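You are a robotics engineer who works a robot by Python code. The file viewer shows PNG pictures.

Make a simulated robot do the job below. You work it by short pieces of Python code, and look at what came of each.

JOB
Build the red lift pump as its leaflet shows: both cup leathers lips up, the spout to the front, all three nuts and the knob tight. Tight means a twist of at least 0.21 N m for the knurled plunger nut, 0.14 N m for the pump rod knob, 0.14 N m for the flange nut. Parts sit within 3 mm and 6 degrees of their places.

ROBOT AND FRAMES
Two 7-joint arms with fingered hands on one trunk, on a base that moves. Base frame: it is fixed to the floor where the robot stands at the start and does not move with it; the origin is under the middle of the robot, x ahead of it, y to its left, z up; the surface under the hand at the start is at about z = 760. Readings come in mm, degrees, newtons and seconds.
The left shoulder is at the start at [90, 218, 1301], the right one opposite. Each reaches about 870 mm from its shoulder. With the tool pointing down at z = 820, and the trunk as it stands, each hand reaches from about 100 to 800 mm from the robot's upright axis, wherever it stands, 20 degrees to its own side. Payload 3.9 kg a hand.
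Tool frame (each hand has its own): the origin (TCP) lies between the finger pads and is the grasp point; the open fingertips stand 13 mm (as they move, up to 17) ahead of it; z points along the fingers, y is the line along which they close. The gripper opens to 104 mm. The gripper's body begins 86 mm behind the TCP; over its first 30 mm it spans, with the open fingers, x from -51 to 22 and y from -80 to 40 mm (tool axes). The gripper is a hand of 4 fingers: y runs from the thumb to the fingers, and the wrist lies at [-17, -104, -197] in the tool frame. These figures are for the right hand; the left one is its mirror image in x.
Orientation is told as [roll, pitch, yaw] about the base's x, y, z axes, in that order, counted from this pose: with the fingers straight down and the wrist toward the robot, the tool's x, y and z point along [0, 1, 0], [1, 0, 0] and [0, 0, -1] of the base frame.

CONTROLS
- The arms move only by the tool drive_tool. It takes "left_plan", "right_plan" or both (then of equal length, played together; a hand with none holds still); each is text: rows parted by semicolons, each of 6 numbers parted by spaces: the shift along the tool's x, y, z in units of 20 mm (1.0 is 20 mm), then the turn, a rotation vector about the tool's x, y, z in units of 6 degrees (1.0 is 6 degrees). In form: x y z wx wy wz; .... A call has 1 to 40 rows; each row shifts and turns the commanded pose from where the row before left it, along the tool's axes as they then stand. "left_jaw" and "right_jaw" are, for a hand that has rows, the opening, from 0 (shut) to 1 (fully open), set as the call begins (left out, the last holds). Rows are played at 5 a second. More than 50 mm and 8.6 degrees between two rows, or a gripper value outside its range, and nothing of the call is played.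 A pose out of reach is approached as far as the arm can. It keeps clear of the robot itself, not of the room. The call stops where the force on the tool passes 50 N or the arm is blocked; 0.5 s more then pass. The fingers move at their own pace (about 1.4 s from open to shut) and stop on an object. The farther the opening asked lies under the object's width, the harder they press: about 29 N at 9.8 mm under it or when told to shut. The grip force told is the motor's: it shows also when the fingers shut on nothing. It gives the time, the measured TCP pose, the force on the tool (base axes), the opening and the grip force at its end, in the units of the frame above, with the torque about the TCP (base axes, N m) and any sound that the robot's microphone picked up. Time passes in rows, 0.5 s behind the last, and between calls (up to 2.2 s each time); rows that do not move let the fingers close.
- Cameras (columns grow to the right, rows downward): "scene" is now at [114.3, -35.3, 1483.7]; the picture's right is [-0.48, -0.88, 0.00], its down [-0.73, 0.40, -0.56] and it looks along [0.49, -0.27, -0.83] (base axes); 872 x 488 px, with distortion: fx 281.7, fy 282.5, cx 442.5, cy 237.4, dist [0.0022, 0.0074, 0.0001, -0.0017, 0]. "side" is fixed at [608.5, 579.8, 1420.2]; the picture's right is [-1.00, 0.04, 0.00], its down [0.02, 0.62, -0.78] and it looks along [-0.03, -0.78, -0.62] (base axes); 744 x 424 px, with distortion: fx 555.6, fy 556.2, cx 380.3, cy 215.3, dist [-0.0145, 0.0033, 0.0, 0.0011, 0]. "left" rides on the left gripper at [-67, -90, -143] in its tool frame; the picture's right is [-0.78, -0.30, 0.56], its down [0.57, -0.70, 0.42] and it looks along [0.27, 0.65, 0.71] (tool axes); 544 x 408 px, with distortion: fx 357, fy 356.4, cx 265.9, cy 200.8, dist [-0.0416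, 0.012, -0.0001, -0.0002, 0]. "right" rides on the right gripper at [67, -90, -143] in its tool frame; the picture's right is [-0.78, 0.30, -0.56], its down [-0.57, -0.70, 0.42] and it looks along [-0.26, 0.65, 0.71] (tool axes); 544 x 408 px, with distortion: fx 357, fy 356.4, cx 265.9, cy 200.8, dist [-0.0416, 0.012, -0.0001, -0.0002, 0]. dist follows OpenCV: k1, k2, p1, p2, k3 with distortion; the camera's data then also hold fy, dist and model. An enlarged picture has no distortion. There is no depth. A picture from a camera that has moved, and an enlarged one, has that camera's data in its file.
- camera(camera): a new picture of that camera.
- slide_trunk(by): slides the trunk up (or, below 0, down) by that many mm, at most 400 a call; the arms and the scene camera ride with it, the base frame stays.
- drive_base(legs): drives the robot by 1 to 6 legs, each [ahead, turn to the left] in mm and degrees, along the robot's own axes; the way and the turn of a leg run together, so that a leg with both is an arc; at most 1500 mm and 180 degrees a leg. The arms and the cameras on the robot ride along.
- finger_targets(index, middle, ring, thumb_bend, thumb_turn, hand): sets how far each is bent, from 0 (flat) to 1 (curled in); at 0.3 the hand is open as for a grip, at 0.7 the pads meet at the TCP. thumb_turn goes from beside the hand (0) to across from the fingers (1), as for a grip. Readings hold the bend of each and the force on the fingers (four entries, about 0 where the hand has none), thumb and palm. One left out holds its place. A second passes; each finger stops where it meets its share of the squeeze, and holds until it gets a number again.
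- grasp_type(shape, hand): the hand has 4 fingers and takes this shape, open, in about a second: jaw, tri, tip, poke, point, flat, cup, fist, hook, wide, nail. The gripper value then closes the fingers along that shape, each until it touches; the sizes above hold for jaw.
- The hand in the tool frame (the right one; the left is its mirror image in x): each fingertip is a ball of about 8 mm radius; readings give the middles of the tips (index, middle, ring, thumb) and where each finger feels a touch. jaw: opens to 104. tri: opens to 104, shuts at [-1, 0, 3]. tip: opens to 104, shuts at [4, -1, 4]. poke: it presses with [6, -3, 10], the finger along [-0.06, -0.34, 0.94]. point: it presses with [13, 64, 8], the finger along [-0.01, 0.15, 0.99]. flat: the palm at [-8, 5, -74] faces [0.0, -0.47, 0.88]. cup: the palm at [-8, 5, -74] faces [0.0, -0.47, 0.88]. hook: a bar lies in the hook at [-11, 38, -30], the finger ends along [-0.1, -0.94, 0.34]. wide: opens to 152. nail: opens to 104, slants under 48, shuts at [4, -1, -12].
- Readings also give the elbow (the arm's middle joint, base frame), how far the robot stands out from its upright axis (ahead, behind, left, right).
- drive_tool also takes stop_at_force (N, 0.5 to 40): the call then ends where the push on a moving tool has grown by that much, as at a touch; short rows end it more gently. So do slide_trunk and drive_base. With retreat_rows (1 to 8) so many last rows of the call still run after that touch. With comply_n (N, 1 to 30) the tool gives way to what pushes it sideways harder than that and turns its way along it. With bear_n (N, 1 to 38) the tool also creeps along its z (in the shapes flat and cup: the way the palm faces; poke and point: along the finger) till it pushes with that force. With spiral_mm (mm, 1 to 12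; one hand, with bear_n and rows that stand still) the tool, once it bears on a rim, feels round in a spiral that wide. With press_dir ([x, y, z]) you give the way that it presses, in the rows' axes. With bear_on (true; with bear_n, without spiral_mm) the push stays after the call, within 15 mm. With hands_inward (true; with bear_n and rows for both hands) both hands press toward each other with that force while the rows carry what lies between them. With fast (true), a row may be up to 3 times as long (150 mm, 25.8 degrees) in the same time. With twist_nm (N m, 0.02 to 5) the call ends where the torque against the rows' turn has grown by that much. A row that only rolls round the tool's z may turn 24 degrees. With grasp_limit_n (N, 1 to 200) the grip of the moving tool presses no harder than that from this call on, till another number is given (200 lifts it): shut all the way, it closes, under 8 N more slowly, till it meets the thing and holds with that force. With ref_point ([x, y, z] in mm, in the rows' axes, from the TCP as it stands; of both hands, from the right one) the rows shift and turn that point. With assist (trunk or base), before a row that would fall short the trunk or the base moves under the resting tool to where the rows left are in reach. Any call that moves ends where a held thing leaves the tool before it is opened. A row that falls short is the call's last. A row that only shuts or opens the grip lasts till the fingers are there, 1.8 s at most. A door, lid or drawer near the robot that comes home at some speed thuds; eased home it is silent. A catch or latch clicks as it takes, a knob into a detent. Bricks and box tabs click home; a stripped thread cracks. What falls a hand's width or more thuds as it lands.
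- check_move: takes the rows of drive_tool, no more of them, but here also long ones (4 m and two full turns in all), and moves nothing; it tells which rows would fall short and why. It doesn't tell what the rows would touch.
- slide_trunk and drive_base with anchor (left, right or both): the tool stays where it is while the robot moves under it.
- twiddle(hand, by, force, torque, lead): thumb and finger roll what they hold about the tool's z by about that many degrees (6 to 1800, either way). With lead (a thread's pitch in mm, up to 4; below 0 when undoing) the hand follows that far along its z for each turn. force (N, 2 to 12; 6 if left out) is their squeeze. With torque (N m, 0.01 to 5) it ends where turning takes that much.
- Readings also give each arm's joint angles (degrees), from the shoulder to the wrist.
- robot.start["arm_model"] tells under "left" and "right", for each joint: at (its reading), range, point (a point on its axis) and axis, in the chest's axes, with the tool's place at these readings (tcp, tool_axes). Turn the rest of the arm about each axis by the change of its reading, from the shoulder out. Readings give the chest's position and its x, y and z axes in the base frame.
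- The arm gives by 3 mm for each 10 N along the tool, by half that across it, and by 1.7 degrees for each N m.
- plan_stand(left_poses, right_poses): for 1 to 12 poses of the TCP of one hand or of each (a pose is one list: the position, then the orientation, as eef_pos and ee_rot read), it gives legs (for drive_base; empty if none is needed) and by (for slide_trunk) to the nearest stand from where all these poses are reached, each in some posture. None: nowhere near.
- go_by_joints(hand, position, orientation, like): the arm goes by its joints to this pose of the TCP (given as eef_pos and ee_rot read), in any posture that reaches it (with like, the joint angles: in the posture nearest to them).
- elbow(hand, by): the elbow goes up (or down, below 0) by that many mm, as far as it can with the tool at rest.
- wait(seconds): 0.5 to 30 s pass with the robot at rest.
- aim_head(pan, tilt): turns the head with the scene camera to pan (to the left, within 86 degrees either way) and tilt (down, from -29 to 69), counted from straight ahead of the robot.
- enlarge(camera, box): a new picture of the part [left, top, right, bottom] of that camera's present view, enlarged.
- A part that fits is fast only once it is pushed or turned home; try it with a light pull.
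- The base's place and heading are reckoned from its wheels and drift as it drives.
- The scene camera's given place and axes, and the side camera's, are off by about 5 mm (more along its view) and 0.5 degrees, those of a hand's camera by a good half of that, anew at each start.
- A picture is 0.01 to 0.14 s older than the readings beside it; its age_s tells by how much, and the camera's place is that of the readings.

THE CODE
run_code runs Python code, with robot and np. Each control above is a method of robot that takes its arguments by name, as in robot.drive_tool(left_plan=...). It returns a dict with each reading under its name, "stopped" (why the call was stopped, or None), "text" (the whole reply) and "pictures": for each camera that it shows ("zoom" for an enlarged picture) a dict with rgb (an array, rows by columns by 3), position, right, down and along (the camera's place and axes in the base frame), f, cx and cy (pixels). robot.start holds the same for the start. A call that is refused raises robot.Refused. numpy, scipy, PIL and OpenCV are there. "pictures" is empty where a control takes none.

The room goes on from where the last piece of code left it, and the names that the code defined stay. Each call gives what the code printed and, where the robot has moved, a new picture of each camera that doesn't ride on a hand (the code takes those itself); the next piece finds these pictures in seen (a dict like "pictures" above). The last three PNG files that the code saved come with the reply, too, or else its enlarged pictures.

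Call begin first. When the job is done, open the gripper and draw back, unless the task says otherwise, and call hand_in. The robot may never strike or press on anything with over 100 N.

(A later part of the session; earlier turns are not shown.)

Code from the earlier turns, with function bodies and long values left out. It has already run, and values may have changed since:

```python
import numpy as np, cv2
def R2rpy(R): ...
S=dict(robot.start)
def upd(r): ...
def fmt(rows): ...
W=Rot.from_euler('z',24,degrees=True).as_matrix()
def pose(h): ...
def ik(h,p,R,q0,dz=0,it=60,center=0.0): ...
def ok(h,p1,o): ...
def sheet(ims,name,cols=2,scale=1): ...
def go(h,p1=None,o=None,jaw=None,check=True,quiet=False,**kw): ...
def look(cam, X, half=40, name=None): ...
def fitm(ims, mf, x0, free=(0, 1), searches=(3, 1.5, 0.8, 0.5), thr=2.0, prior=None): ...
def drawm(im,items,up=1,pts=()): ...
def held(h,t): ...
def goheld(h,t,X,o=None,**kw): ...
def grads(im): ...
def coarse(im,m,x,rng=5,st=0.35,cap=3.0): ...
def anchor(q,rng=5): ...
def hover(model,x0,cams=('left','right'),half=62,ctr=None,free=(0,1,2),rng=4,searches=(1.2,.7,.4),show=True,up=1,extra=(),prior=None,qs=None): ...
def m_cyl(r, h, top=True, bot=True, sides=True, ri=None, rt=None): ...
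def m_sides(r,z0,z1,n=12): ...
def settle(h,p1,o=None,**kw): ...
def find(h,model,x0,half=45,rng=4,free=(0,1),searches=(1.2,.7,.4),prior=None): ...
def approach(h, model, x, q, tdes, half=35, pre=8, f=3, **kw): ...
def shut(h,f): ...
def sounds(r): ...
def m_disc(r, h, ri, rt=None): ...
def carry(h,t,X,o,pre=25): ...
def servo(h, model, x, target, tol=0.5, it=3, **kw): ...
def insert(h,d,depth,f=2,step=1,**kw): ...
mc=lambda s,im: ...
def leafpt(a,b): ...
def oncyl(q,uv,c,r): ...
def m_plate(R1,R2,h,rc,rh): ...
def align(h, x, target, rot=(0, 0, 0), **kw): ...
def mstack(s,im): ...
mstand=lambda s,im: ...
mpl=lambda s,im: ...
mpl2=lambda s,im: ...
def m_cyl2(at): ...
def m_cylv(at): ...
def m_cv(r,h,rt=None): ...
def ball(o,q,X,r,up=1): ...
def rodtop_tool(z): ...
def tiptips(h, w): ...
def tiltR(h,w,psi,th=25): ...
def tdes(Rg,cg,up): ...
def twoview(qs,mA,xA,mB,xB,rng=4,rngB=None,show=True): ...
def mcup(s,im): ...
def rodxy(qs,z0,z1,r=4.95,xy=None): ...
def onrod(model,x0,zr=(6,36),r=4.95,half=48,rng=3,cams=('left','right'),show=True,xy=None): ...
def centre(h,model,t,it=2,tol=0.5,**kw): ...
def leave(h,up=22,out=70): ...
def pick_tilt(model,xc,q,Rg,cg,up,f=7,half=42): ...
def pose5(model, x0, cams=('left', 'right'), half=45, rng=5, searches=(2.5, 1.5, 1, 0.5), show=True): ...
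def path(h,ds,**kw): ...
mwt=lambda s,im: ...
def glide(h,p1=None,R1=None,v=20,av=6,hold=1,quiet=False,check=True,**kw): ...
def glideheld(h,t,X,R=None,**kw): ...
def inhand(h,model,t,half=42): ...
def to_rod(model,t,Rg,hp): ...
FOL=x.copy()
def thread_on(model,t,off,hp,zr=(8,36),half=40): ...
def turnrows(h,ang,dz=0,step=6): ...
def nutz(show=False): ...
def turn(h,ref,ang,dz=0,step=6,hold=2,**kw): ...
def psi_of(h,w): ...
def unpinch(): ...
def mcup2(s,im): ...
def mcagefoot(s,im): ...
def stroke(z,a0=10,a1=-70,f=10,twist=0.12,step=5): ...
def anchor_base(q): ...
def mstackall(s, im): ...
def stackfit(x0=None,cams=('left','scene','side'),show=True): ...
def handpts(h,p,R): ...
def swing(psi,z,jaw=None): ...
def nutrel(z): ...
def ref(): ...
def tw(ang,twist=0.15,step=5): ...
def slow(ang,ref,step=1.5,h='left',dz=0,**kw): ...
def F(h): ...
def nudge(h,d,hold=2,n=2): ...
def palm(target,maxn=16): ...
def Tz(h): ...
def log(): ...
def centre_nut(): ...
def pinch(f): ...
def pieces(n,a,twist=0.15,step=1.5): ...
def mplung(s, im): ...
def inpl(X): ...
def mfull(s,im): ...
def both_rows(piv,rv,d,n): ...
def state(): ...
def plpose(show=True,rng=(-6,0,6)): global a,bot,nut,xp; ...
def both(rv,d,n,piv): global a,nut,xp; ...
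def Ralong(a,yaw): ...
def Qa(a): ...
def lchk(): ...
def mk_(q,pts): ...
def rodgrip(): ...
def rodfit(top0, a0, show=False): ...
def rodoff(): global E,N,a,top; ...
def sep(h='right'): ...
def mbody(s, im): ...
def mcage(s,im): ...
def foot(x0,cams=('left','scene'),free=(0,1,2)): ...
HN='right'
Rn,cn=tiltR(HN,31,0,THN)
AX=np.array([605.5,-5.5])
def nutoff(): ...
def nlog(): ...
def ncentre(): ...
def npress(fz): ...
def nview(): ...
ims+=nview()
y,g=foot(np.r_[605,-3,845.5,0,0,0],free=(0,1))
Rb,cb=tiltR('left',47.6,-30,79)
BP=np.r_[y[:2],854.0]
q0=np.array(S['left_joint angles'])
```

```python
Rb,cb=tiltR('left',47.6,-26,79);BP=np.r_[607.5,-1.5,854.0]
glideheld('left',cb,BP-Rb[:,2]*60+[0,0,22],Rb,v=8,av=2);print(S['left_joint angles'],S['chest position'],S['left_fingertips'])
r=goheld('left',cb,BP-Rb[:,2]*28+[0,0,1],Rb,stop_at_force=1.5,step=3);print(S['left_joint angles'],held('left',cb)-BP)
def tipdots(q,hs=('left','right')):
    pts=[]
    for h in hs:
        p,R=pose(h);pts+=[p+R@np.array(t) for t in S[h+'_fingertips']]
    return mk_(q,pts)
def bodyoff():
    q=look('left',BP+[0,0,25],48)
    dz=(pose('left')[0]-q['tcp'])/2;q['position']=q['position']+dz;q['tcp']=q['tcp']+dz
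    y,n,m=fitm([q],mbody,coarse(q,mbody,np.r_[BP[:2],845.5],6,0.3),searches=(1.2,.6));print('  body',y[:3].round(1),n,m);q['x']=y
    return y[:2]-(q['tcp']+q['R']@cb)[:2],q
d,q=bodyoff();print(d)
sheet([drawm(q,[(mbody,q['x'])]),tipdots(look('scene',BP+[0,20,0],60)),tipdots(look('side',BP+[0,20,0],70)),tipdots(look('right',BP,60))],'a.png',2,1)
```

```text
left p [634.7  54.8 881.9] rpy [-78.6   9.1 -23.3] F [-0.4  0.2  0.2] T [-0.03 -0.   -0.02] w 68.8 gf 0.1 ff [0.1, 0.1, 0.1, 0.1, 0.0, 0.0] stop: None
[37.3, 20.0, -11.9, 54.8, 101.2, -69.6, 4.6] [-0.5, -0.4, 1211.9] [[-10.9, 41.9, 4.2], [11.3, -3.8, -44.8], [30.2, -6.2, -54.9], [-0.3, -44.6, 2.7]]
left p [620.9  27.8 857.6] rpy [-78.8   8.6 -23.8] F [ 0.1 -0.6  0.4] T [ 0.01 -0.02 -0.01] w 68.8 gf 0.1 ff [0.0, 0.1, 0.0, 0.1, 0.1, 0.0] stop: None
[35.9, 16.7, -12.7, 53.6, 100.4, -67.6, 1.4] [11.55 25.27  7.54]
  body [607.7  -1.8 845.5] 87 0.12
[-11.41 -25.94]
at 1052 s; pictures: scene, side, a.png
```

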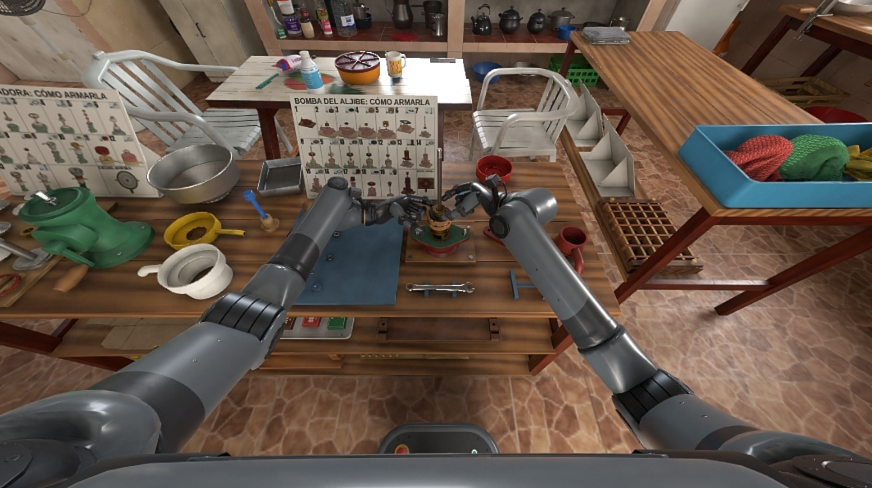

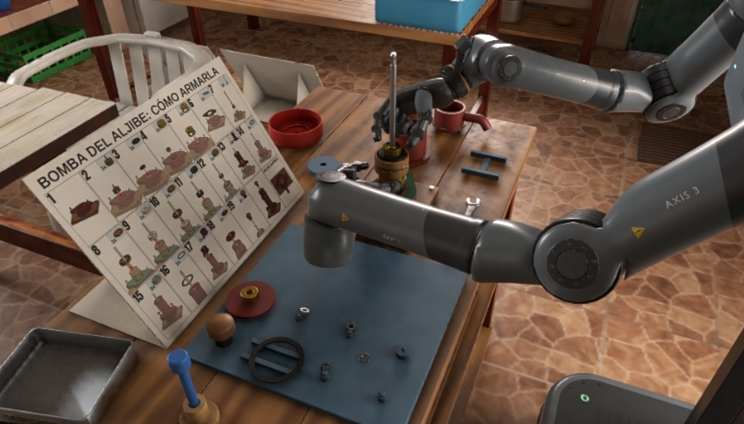

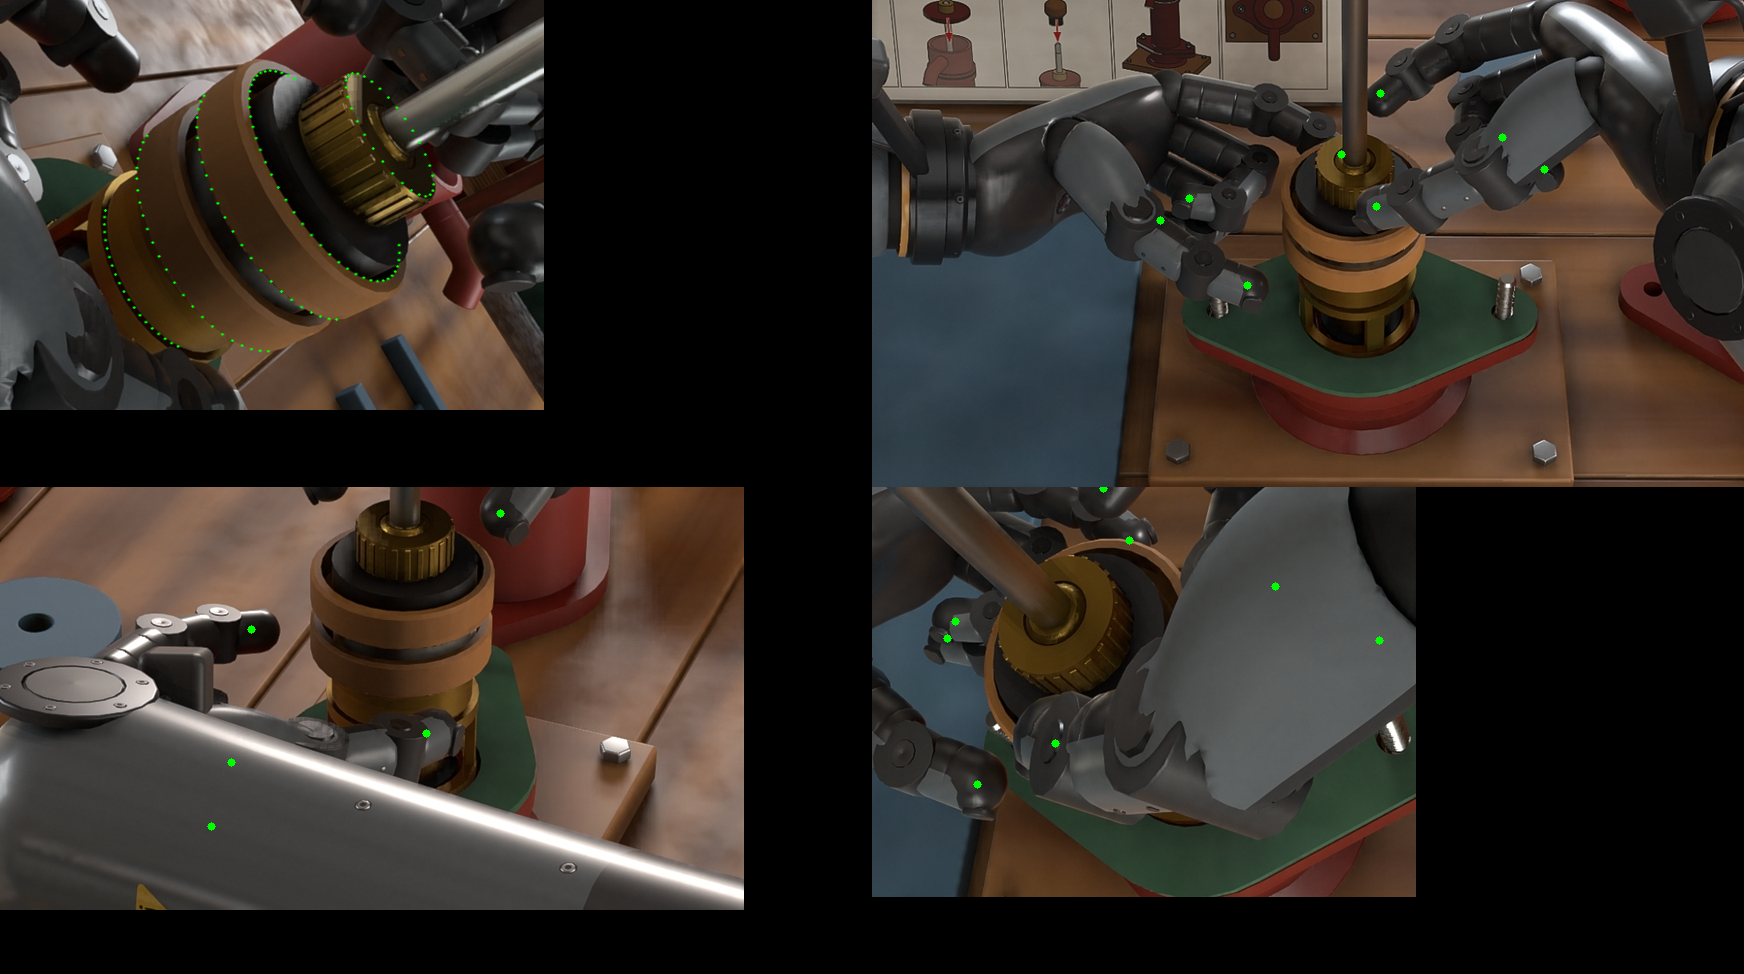

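```python
ims=[look('left',np.r_[607.5,-1.5,902],18)['rgb']]
BP=np.r_[607.7,-1.8,854.0]
r=goheld('left',cb,BP,Rb,stop_at_force=1.5,step=2);print(held('left',cb)-BP,S.get('left_touch'),S['left_finger forces'])
d,q=bodyoff();print(d)
sheet(ims+[drawm(q,[(mbody,q['x'])]),tipdots(look('scene',BP+[0,10,0],45),['left']),tipdots(look('side',BP+[0,0,0],45),['left'])],'a.png',2,1)
```

```text
left p [609.9   3.  849.9] rpy [-78.7   8.5 -23.3] F [ 0.1 -0.5  0.4] T [ 0.02  0.04 -0.03] w 68.8 gf 0.1 ff [0.0, 0.1, 0.0, 0.0, 0.1, 0.0] stop: None
[ 0.42  0.75 -0.17] [None, None, [30.0, 7.5, -27.7], None] [0.0, 0.1, 0.0, 0.0, 0.1, 0.0]
  body [607.6  -1.6 845.5] 88 0.11
[-1.15  0.06]
at 1056 s; pictures: scene, side, a.png
```

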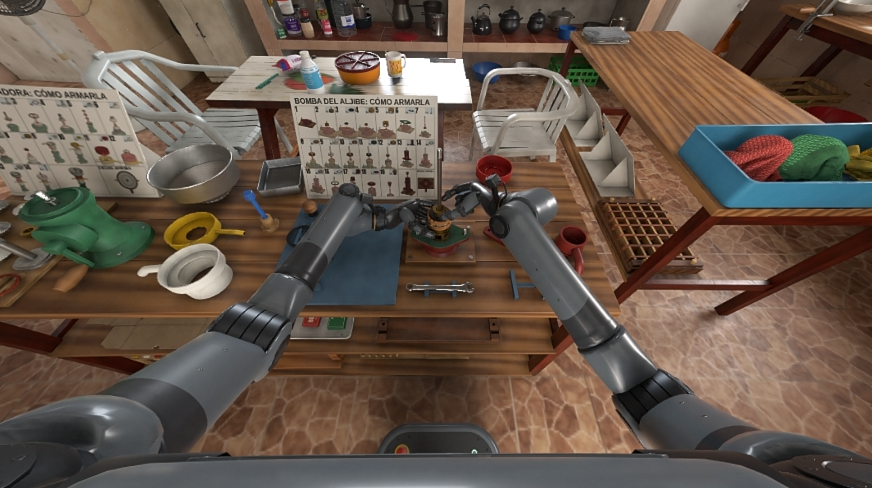

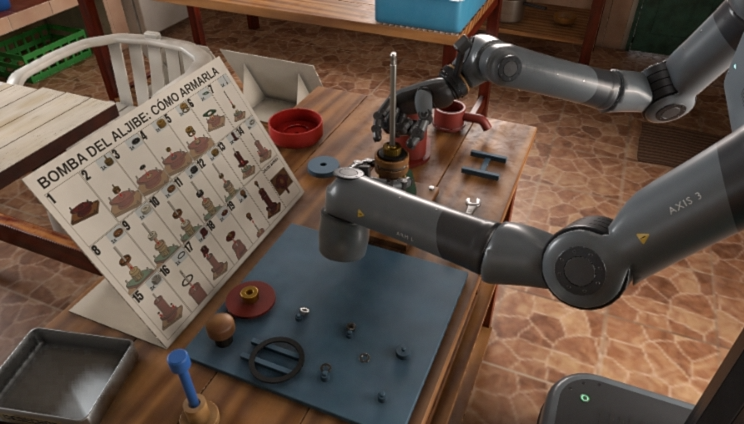

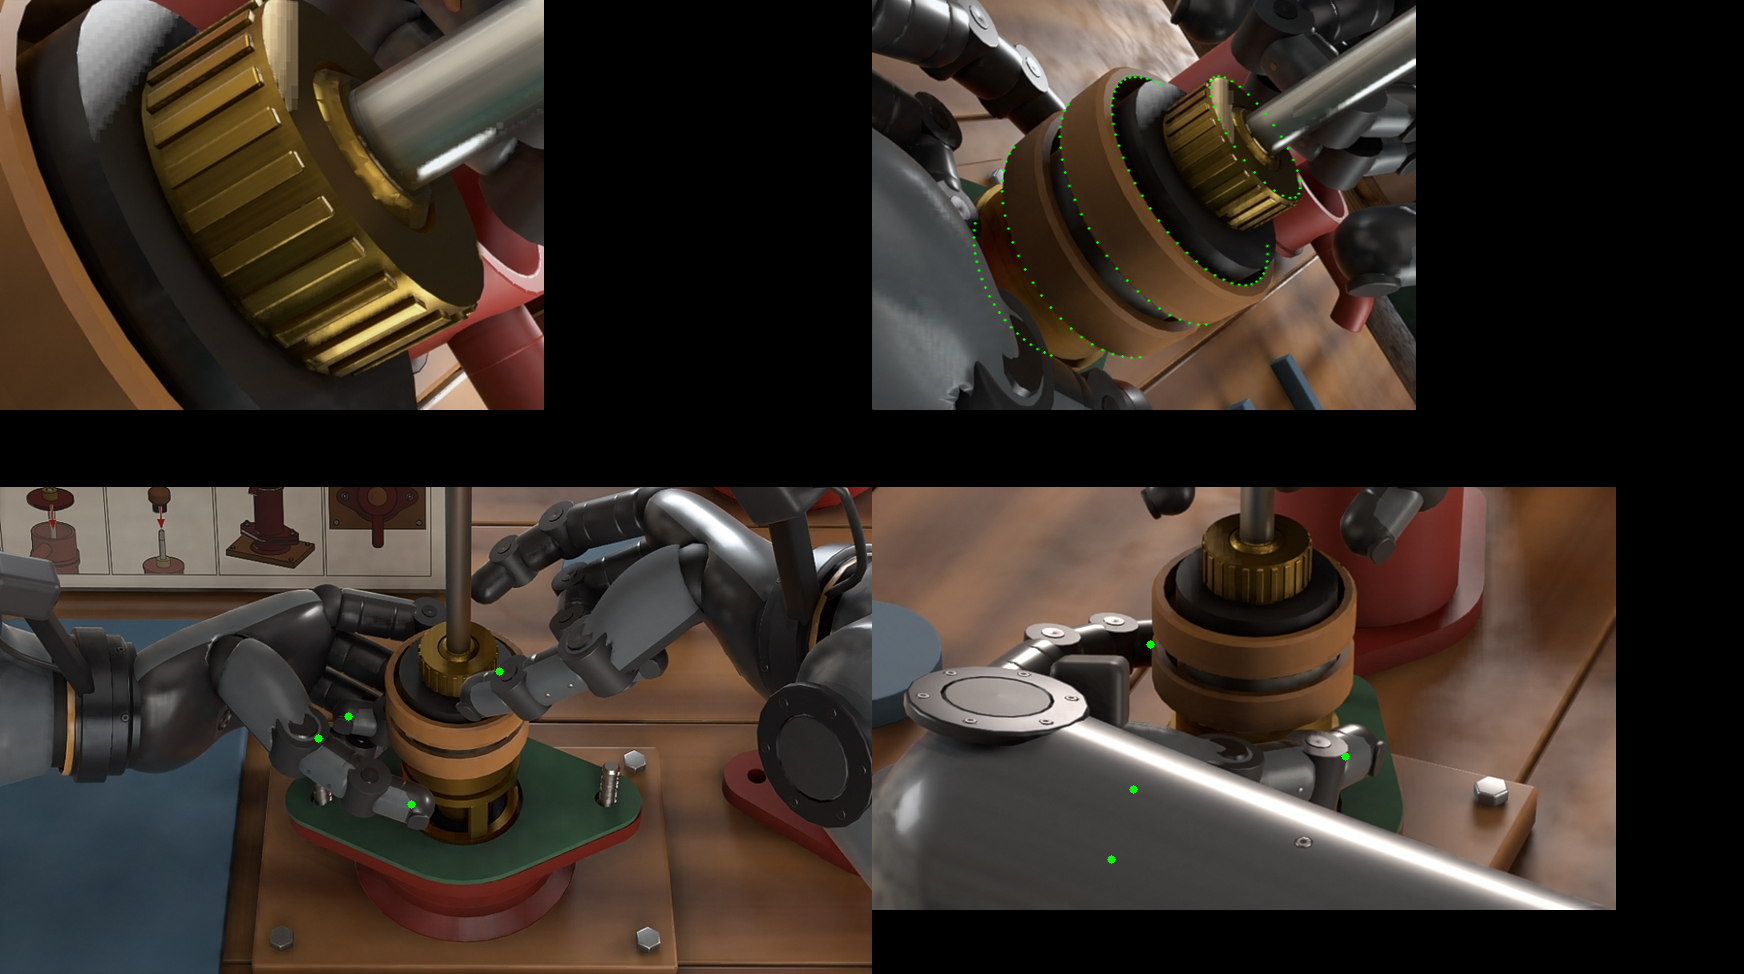

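```python
nudge('left',[-0.7,0,0],n=1,hold=0)
def blog():
    p,R=pose('left');ft=np.array(S['left_fingertips'])[[0,3]];c=p+R@ft.mean(0)
    tl=[l for l in S['text'].split('\n') if 'left_touch' in l]
    print('  L F',(W@np.array(S['left_contact_force'])).round(1),'T',(W@np.array(S['left_torque'])).round(2),'sep %.1f'%np.linalg.norm(ft[0]-ft[1]),'z',[round((p+R@t)[2],1) for t in ft],'c',c[:2].round(1),'ff',S['left_finger forces'],'gf',S['left_finger_force'],tl)
go('left',jaw=0.36,check=False,grasp_limit_n=5,hold=4,quiet=True);blog()
d,q=bodyoff();print(d)
sheet([drawm(q,[(mbody,q['x'])]),tipdots(look('scene',BP+[0,10,0],45),['left']),tipdots(look('side',BP+[0,0,0],45),['left'])],'a.png',2,1)
```

```text
L F [ 0.4 -0.2  0.4] T [-0.02 -0.01  0.  ] sep 58.0 z [np.float64(854.1), np.float64(853.0)] c [605.4   0.1] ff [4.4, 0.1, 0.1, 0.0, 4.0, 0.0] gf 5.2 ['left_touch: [[-8.7, 20.9, 4.5], -, -, [-1.9, -26.6, 2.5]]']
  body [607.5  -1.8 845.5] 87 0.12
[-0.75  0.03]
at 1058 s; pictures: scene, side, a.png
```

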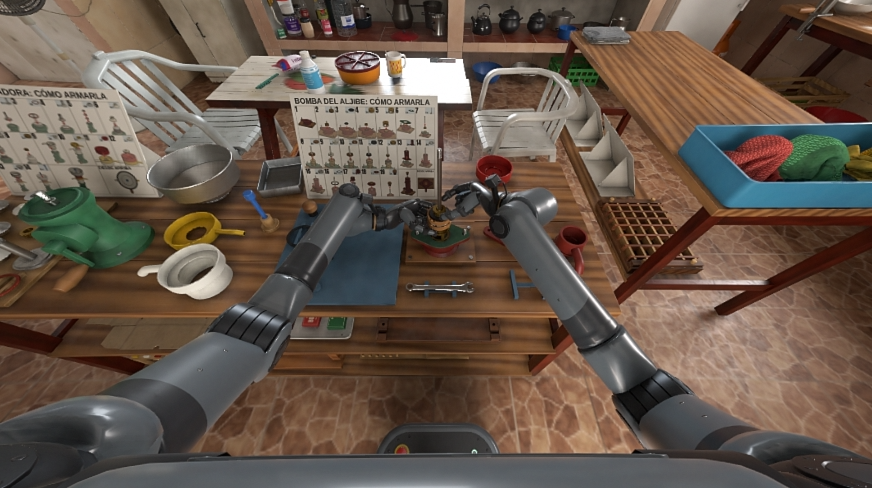

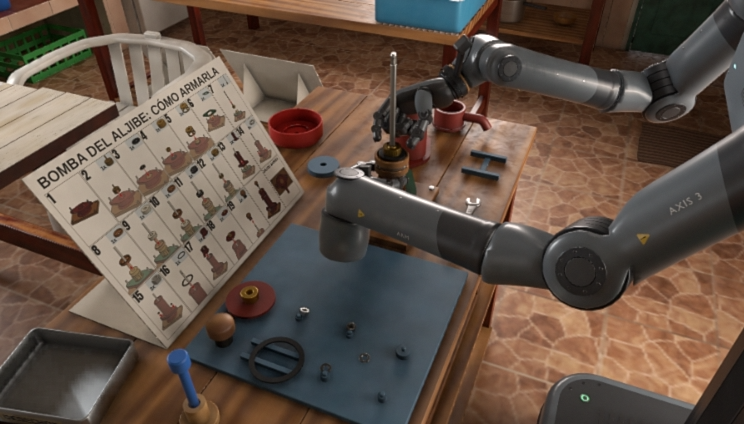

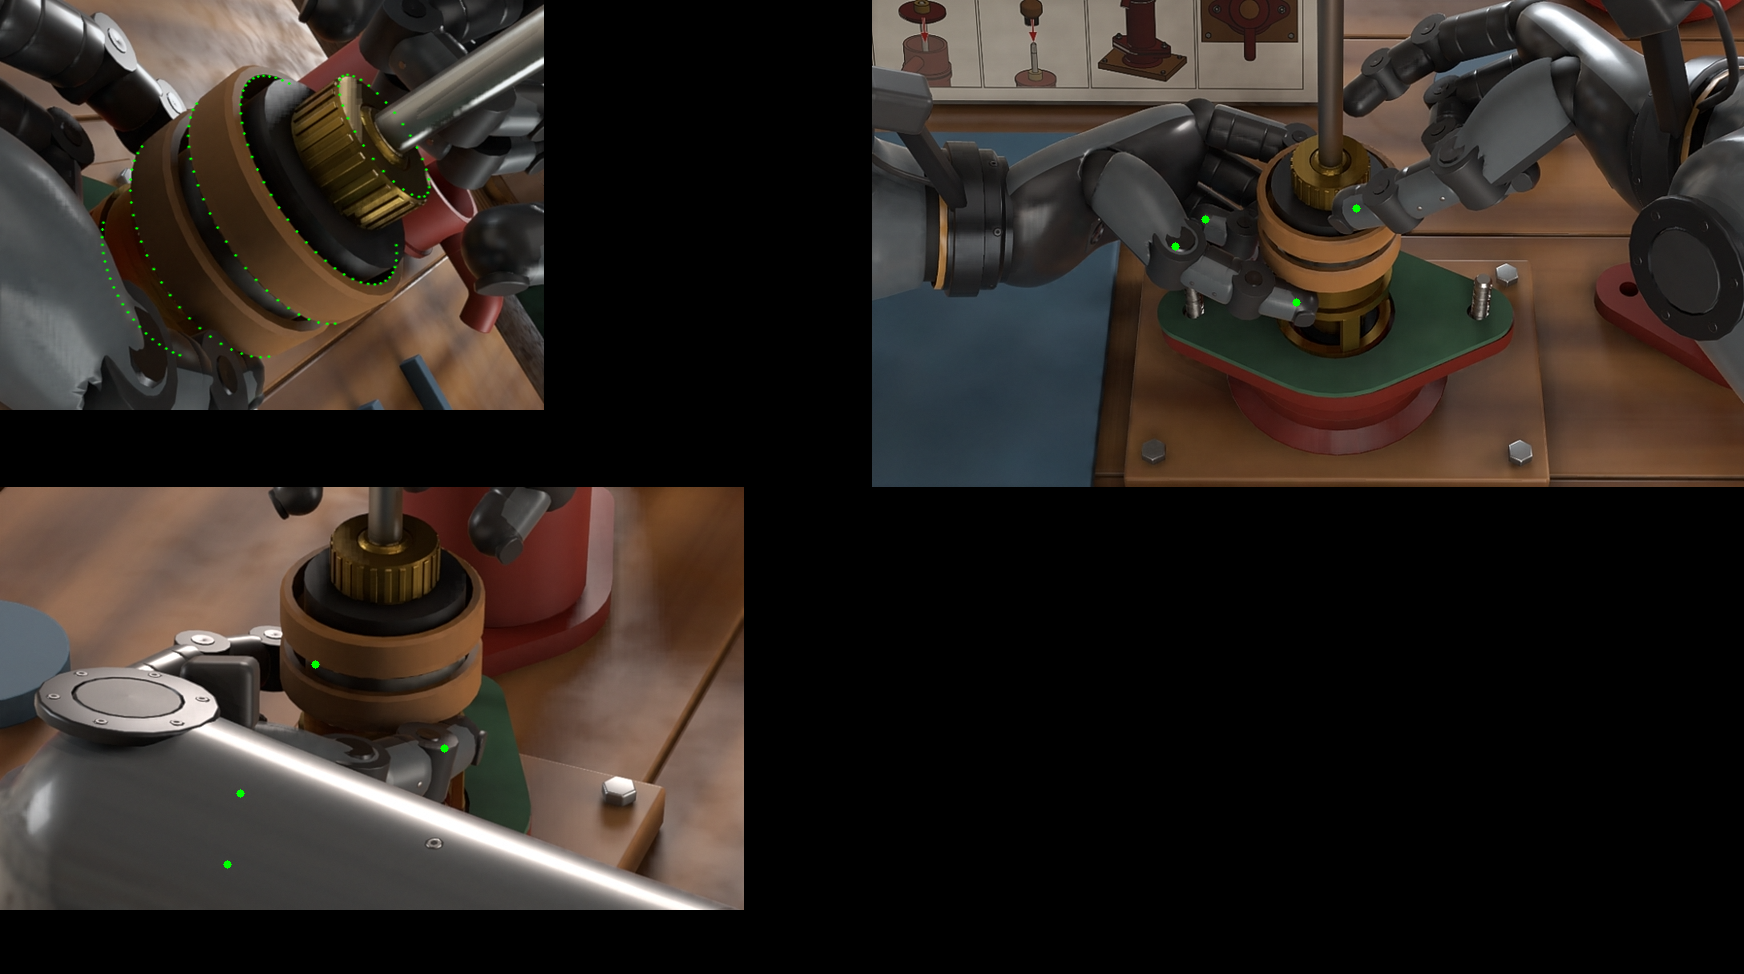

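```python
go('left',jaw=0.34,check=False,grasp_limit_n=12,hold=2,quiet=True);blog()
nudge('left',[-0.5,-3.0,0],n=5,hold=2);blog()
AX=np.array([606.0,-4.5])
go('right',jaw=0.42,check=False,quiet=True,hold=0,grasp_limit_n=8)
goheld('right',cn,np.r_[AX,FOL[2]+12],Rn,stop_at_force=1.5,step=2,quiet=True);ncentre()
def nheight(hh):
    for k in range(3):
        dz=FOL[2]+hh-held(HN,cn)[2]
        if abs(dz)<0.6: break
        nudge(HN,[0,0,dz*0.9],n=max(1,int(abs(dz)/1.5)),hold=1)
nheight(6.3);ncentre();nlog()
go('right',jaw=0.19,check=False,quiet=True,hold=4,grasp_limit_n=6);nlog();blog();print(S['right_fingertips'],S['right_touch'])
def nview(): return [look('left',np.r_[AX,906],30)['rgb'],look('side',np.r_[AX,900],30)['rgb'][:408,100:644],look('right',np.r_[AX,906],36)['rgb']]
sheet(nview(),'a.png',3,1)
```

```text
L F [ 0.6 -0.7  0.9] T [0.04 0.04 0.06] sep 56.8 z [np.float64(854.2), np.float64(854.4)] c [607.   -0.2] ff [12.5, 0.1, 0.0, 0.0, 11.9, 0.0] gf 12.3 ['left_touch: [[-9.1, 20.9, 4.3], -, -, [-1.0, -26.3, 2.3]]']
  L F [0.4 1.4 0.6] T [ 0.02  0.04 -0.02] sep 56.8 z [np.float64(855.2), np.float64(855.4)] c [604.3  -2.2] ff [12.3, 0.1, 0.2, 0.1, 12.0, 0.1] gf 11.8 ['left_touch: [[-9.2, 21.1, 3.6], -, -, [0.2, -26.7, 2.0]]']
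  centred [-0.   0.2] 50
  centred [-0.1 -0.1] 55
  psi 0 F [ 0.4 -0.2 -0.6] Tz 0.06 sep 59.7 h [np.float64(6.2), np.float64(8.7)] ff [0.1 0.  0.1] gf 0.1 
  psi -0 F [ 0.1 -0.5  2.1] Tz -0.04 sep 43.7 h [np.float64(6.0), np.float64(6.4)] ff [0. 0. 0.] gf 5.9 
  L F [ 0.7  1.2 -0.3] T [-0.02 -0.03 -0.02] sep 58.4 z [np.float64(855.0), np.float64(854.5)] c [603.4  -2. ] ff [11.7, 0.1, 0.4, 0.0, 9.5, 0.1] gf 12.0 ['left_touch: [[-8.4, 21.2, 3.9], -, -, [0.2, -25.6, 1.6]]']
[[8.8, 20.4, 5.1], [-11.0, -3.4, -50.4], [-30.5, -6.6, -57.7], [-0.2, -22.3, 3.5]] [[5.4, 25.7, 11.2], None, None, None]
at 1066 s; pictures: scene, side, a.png
```

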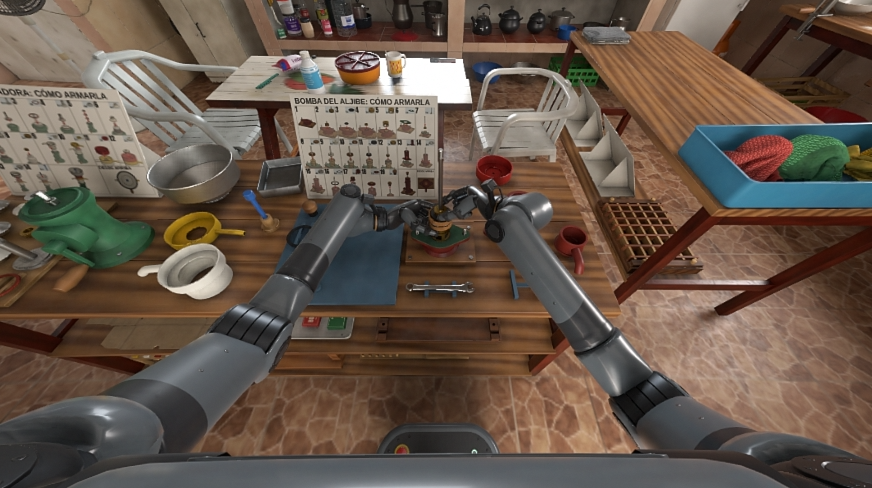

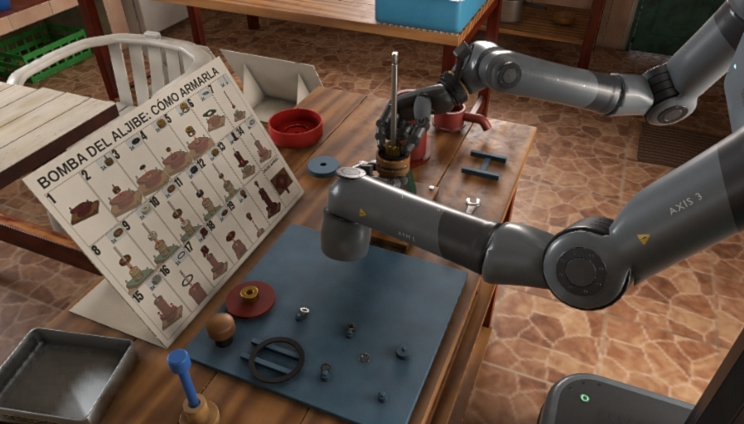

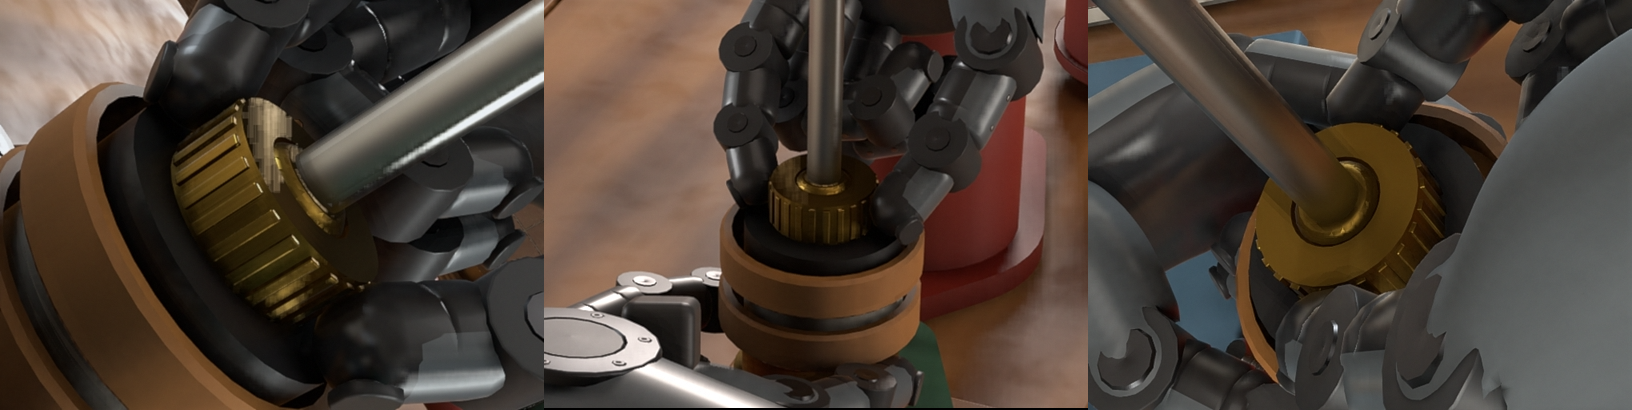

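```python
go('right',jaw=0.18,check=False,quiet=True,hold=2,grasp_limit_n=12);nlog();print([l for l in S['text'].split('\n') if 'right_touch' in l])
ims=nview()
def nturn(ang,twist=0.2,step=1.2):
    c=np.array(S[HN+'_fingertips'])[[0,3]].mean(0)
    r=slow(ang,c,step=step,h=HN,twist_nm=twist);o=nlog();blog();sounds(r);return r,o
r,o=nturn(-10)
sheet(ims+nview(),'a.png',3,1)
```

```text
psi -0 F [ 0.6 -0.4  3.1] Tz -0.03 sep 44.7 h [np.float64(6.3), np.float64(5.8)] ff [0.1 0.  0.1] gf 12.4 
[]
  psi -10 F [0.5 2.6 3. ] Tz 0.01 sep 43.5 h [np.float64(7.3), np.float64(7.4)] ff [0. 0. 0.] gf 12.0 
  L F [ 0.3 -1.  -0.7] T [-0.   -0.04 -0.01] sep 58.4 z [np.float64(854.8), np.float64(854.3)] c [605.4  -4.1] ff [11.4, 0.0, 0.2, 0.1, 9.2, 0.0] gf 12.1 ['left_touch: [[-9.2, 20.6, 4.5], -, -, [-0.8, -25.4, 1.8]]']
at 1070 s; pictures: scene, side, a.png
```

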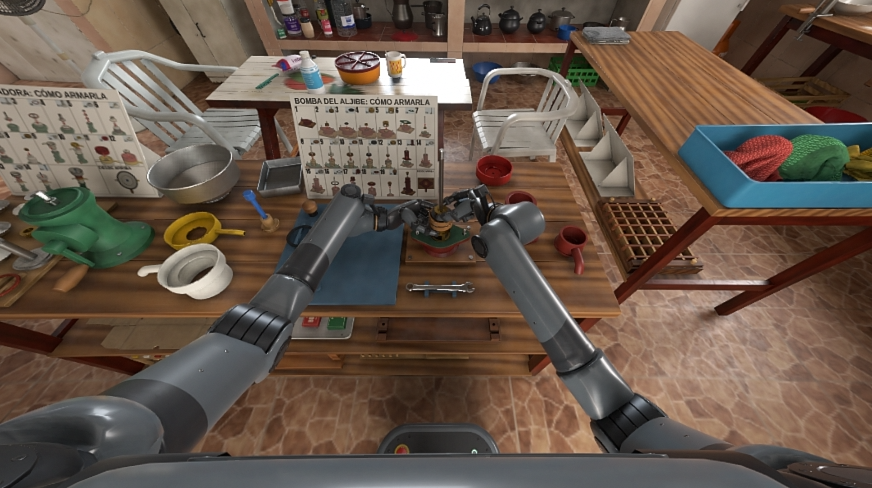

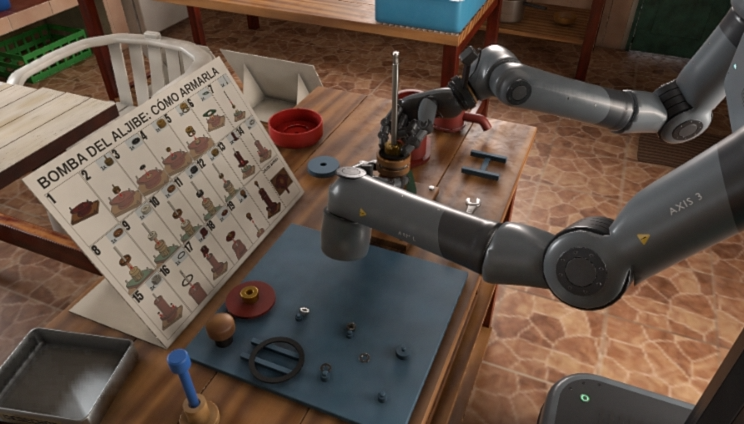

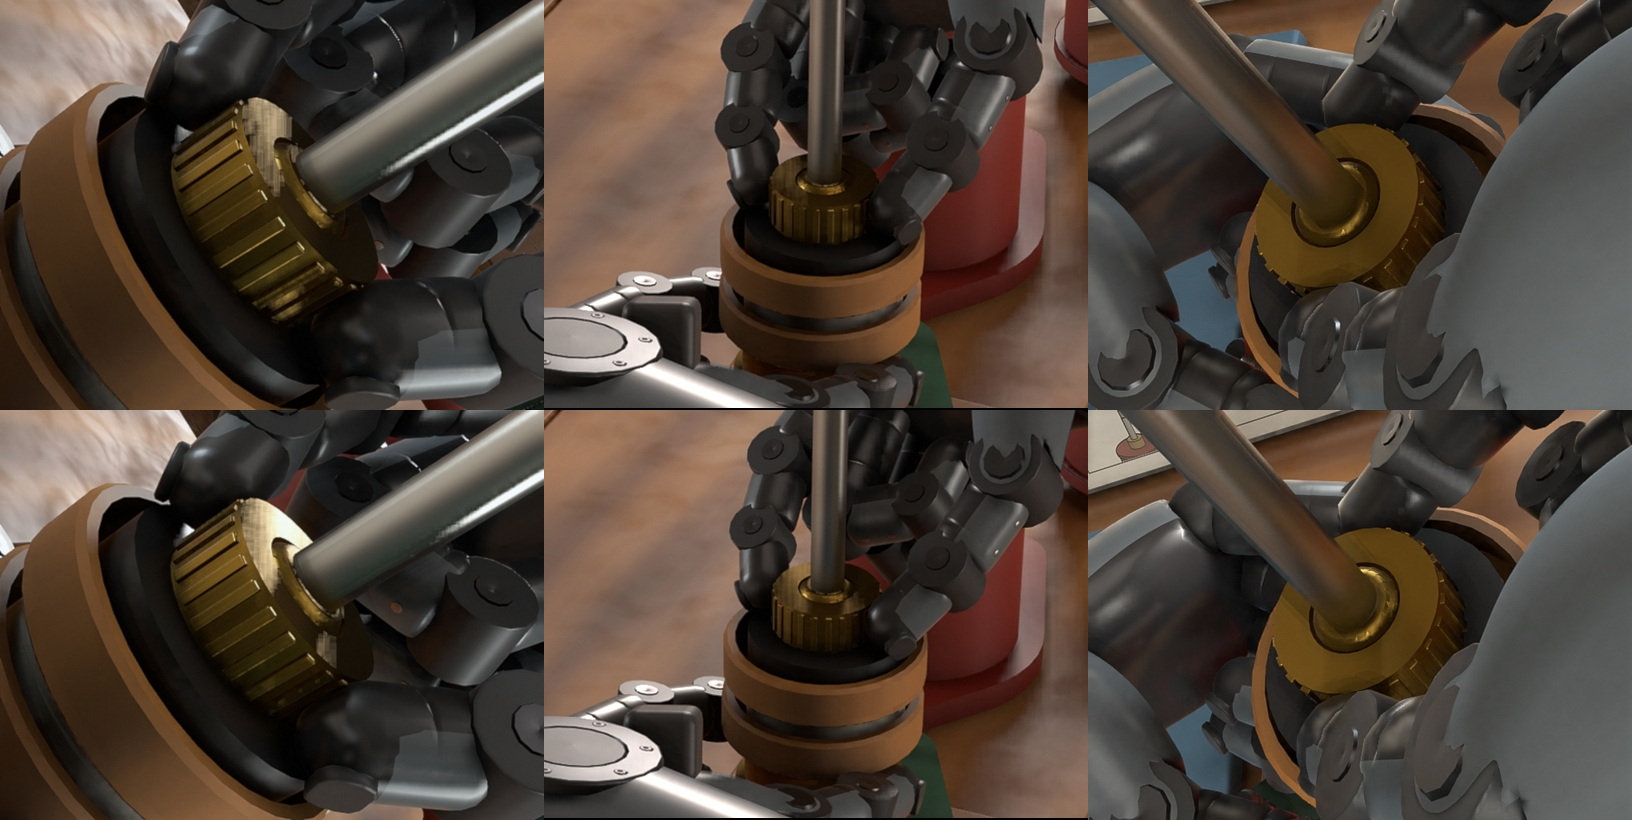

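```python
def relax():
    f=W@np.array(S[HN+'_contact_force'])
    if np.hypot(*f[:2])>2.2:
        f=nudge(HN,np.r_[np.clip(f[:2]*0.45,-1.5,1.5),0],n=1,hold=2);print('   relaxed',f.round(1))
def nstroke(to,piece=12,twist=0.15):
    while psi_of(HN,31)>to+2:
        relax()
        r,(f,tz,sp)=nturn(-min(piece,psi_of(HN,31)-to),twist)
        if r['stopped'] or tz>twist or np.hypot(*f[:2])>5 or sp<40 or f[2]>9: return False
    return True
okk=nstroke(-38);print(okk)
sheet(nview(),'a.png',3,1)
```

```text
relaxed [ 0.8 -0.6  3.6]
  psi -22 F [-1.4  0.   6.1] Tz 0.02 sep 43.8 h [np.float64(7.8), np.float64(7.9)] ff [0. 0. 0.] gf 11.5 
  L F [-0.6 -0.3  0.7] T [-0.02 -0.03 -0.04] sep 56.0 z [np.float64(855.0), np.float64(854.4)] c [605.3  -4.2] ff [8.5, 0.0, 0.6, 0.1, 6.0, 0.0] gf 4.8 ['left_touch: [[-8.8, 21.6, 4.4], -, [40.0, 19.3, -33.8], [0.2, -27.0, 2.7]]']
  psi -34 F [-3.6 -3.3  8.5] Tz 0.09 sep 31.1 h [np.float64(12.7), np.float64(13.0)] ff [0.1 0.  0.1] gf 3.2 
  L F [ 1.5  2.3 -0.6] T [-0.04  0.12  0.01] sep 53.2 z [np.float64(854.2), np.float64(853.8)] c [604.1  -2.4] ff [3.9, 0.0, 0.1, 0.1, 4.1, 0.0] gf 4.1 ['left_touch: [[-8.2, 20.0, 2.9], -, -, [0.8, -25.2, 1.5]]']
False
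at 1077 s; pictures: scene, side, a.png
```

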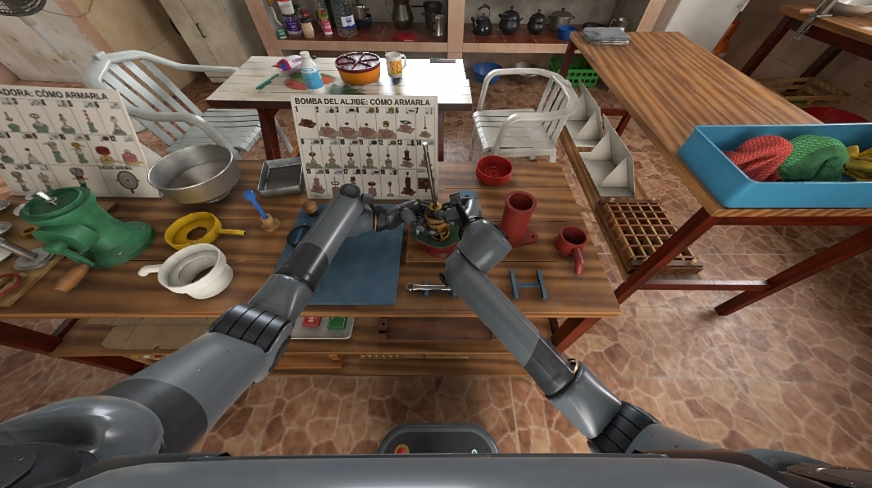

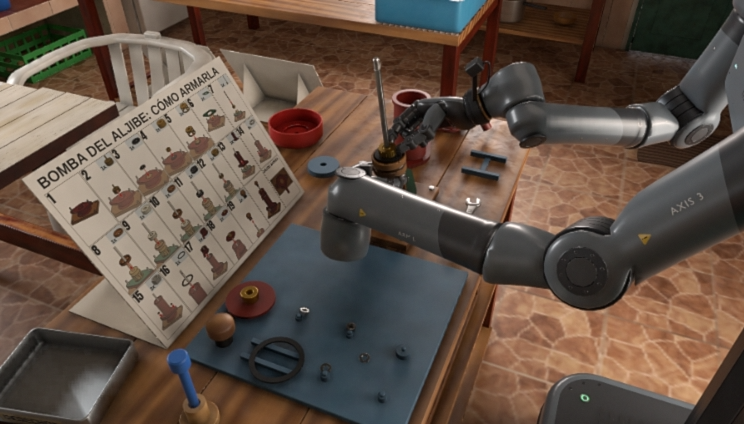

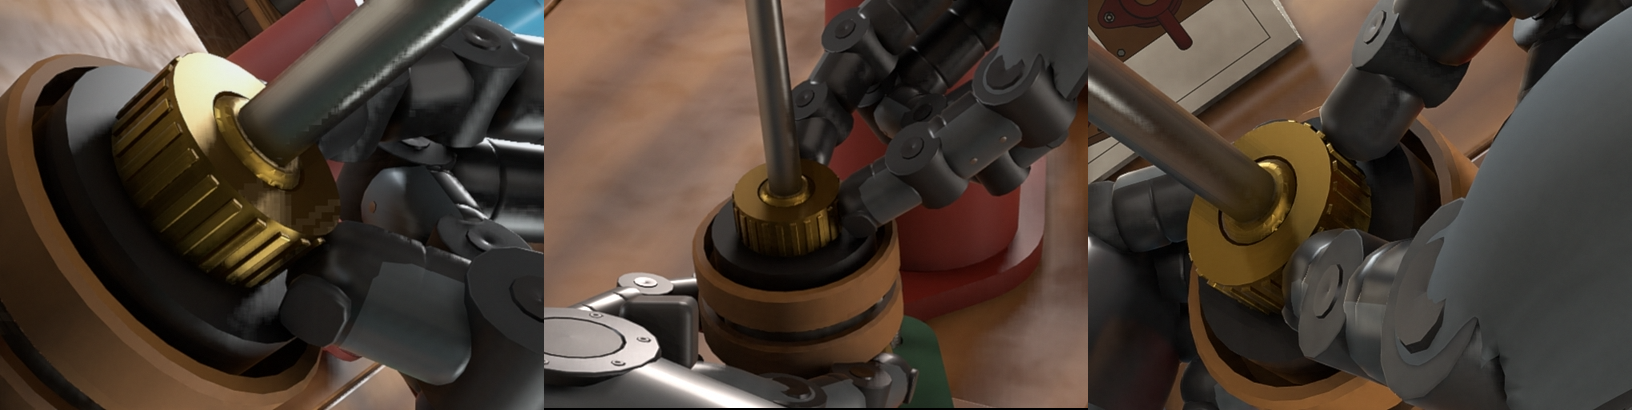

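```python
def nudge(h,d,hold=2,n=2,**kw):
    R=pose(h)[1];r=upd(robot.drive_tool(**{h+'_plan':fmt([np.r_[R.T@np.array(d,float)/20/n,0,0,0]]*n+[np.zeros(6)]*hold)},**kw))
    if r.get('stopped'):
        if 'left the tool' in r['stopped']: print('  !',r['stopped'][:60])
        else: raise RuntimeError(r['stopped'])
    return F(h)
nudge('right',[-6,-7,6],n=8,hold=1);nlog();blog()
go('right',jaw=0.44,check=False,quiet=True,hold=2);nlog();blog()
nudge('right',[0,0,5],n=3,hold=1)
d,q=bodyoff();print(d,S['left_gripper_width'])
sheet(nview()+[drawm(q,[(mbody,q['x'])]),look('scene',BP,45)['rgb'][40:448,164:708]],'a.png',3,1)
```

```text
! stopped in row 8 (right hand): the held thing left the tool;
  psi -34 F [ 0.2 -1.1 -0.1] Tz -0.01 sep 35.9 h [np.float64(11.8), np.float64(10.7)] ff [0.1 0.  0. ] gf 0.1 stopped in row 8 (right hand): the held thing left the tool; the commanded pose is now the measured one
  L F [-1.4 -0.3  0.3] T [-0.01 -0.06  0.03] sep 57.4 z [np.float64(853.3), np.float64(852.4)] c [606.4  -4.8] ff [2.2, 0.5, 0.4, 0.0, 2.8, 0.1] gf 2.0 ['left_touch: [[-8.3, 20.6, 3.0], [9.9, 2.8, -25.2], [39.5, 23.1, -33.1], [0.8, -24.6, 1.8]]']
  psi -34 F [-0.1 -0.  -0.3] Tz 0.03 sep 62.3 h [np.float64(10.6), np.float64(13.2)] ff [0.  0.  0.1] gf 0.1 
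  L F [-0.3 -0.1  0.7] T [ 0.04 -0.1   0.03] sep 53.7 z [np.float64(853.9), np.float64(852.5)] c [604.4  -5.7] ff [2.1, 0.0, 1.5, 0.0, 1.4, 0.0] gf 1.0 ['left_touch: [[-8.5, 21.3, 4.3], -, [39.1, 22.7, -33.4], [0.1, -25.5, 2.0]]']
  body [607.1  -2.6 845.5] 74 0.11
[-0.23  3.11] 32.9
at 1082 s; pictures: scene, side, a.png
```

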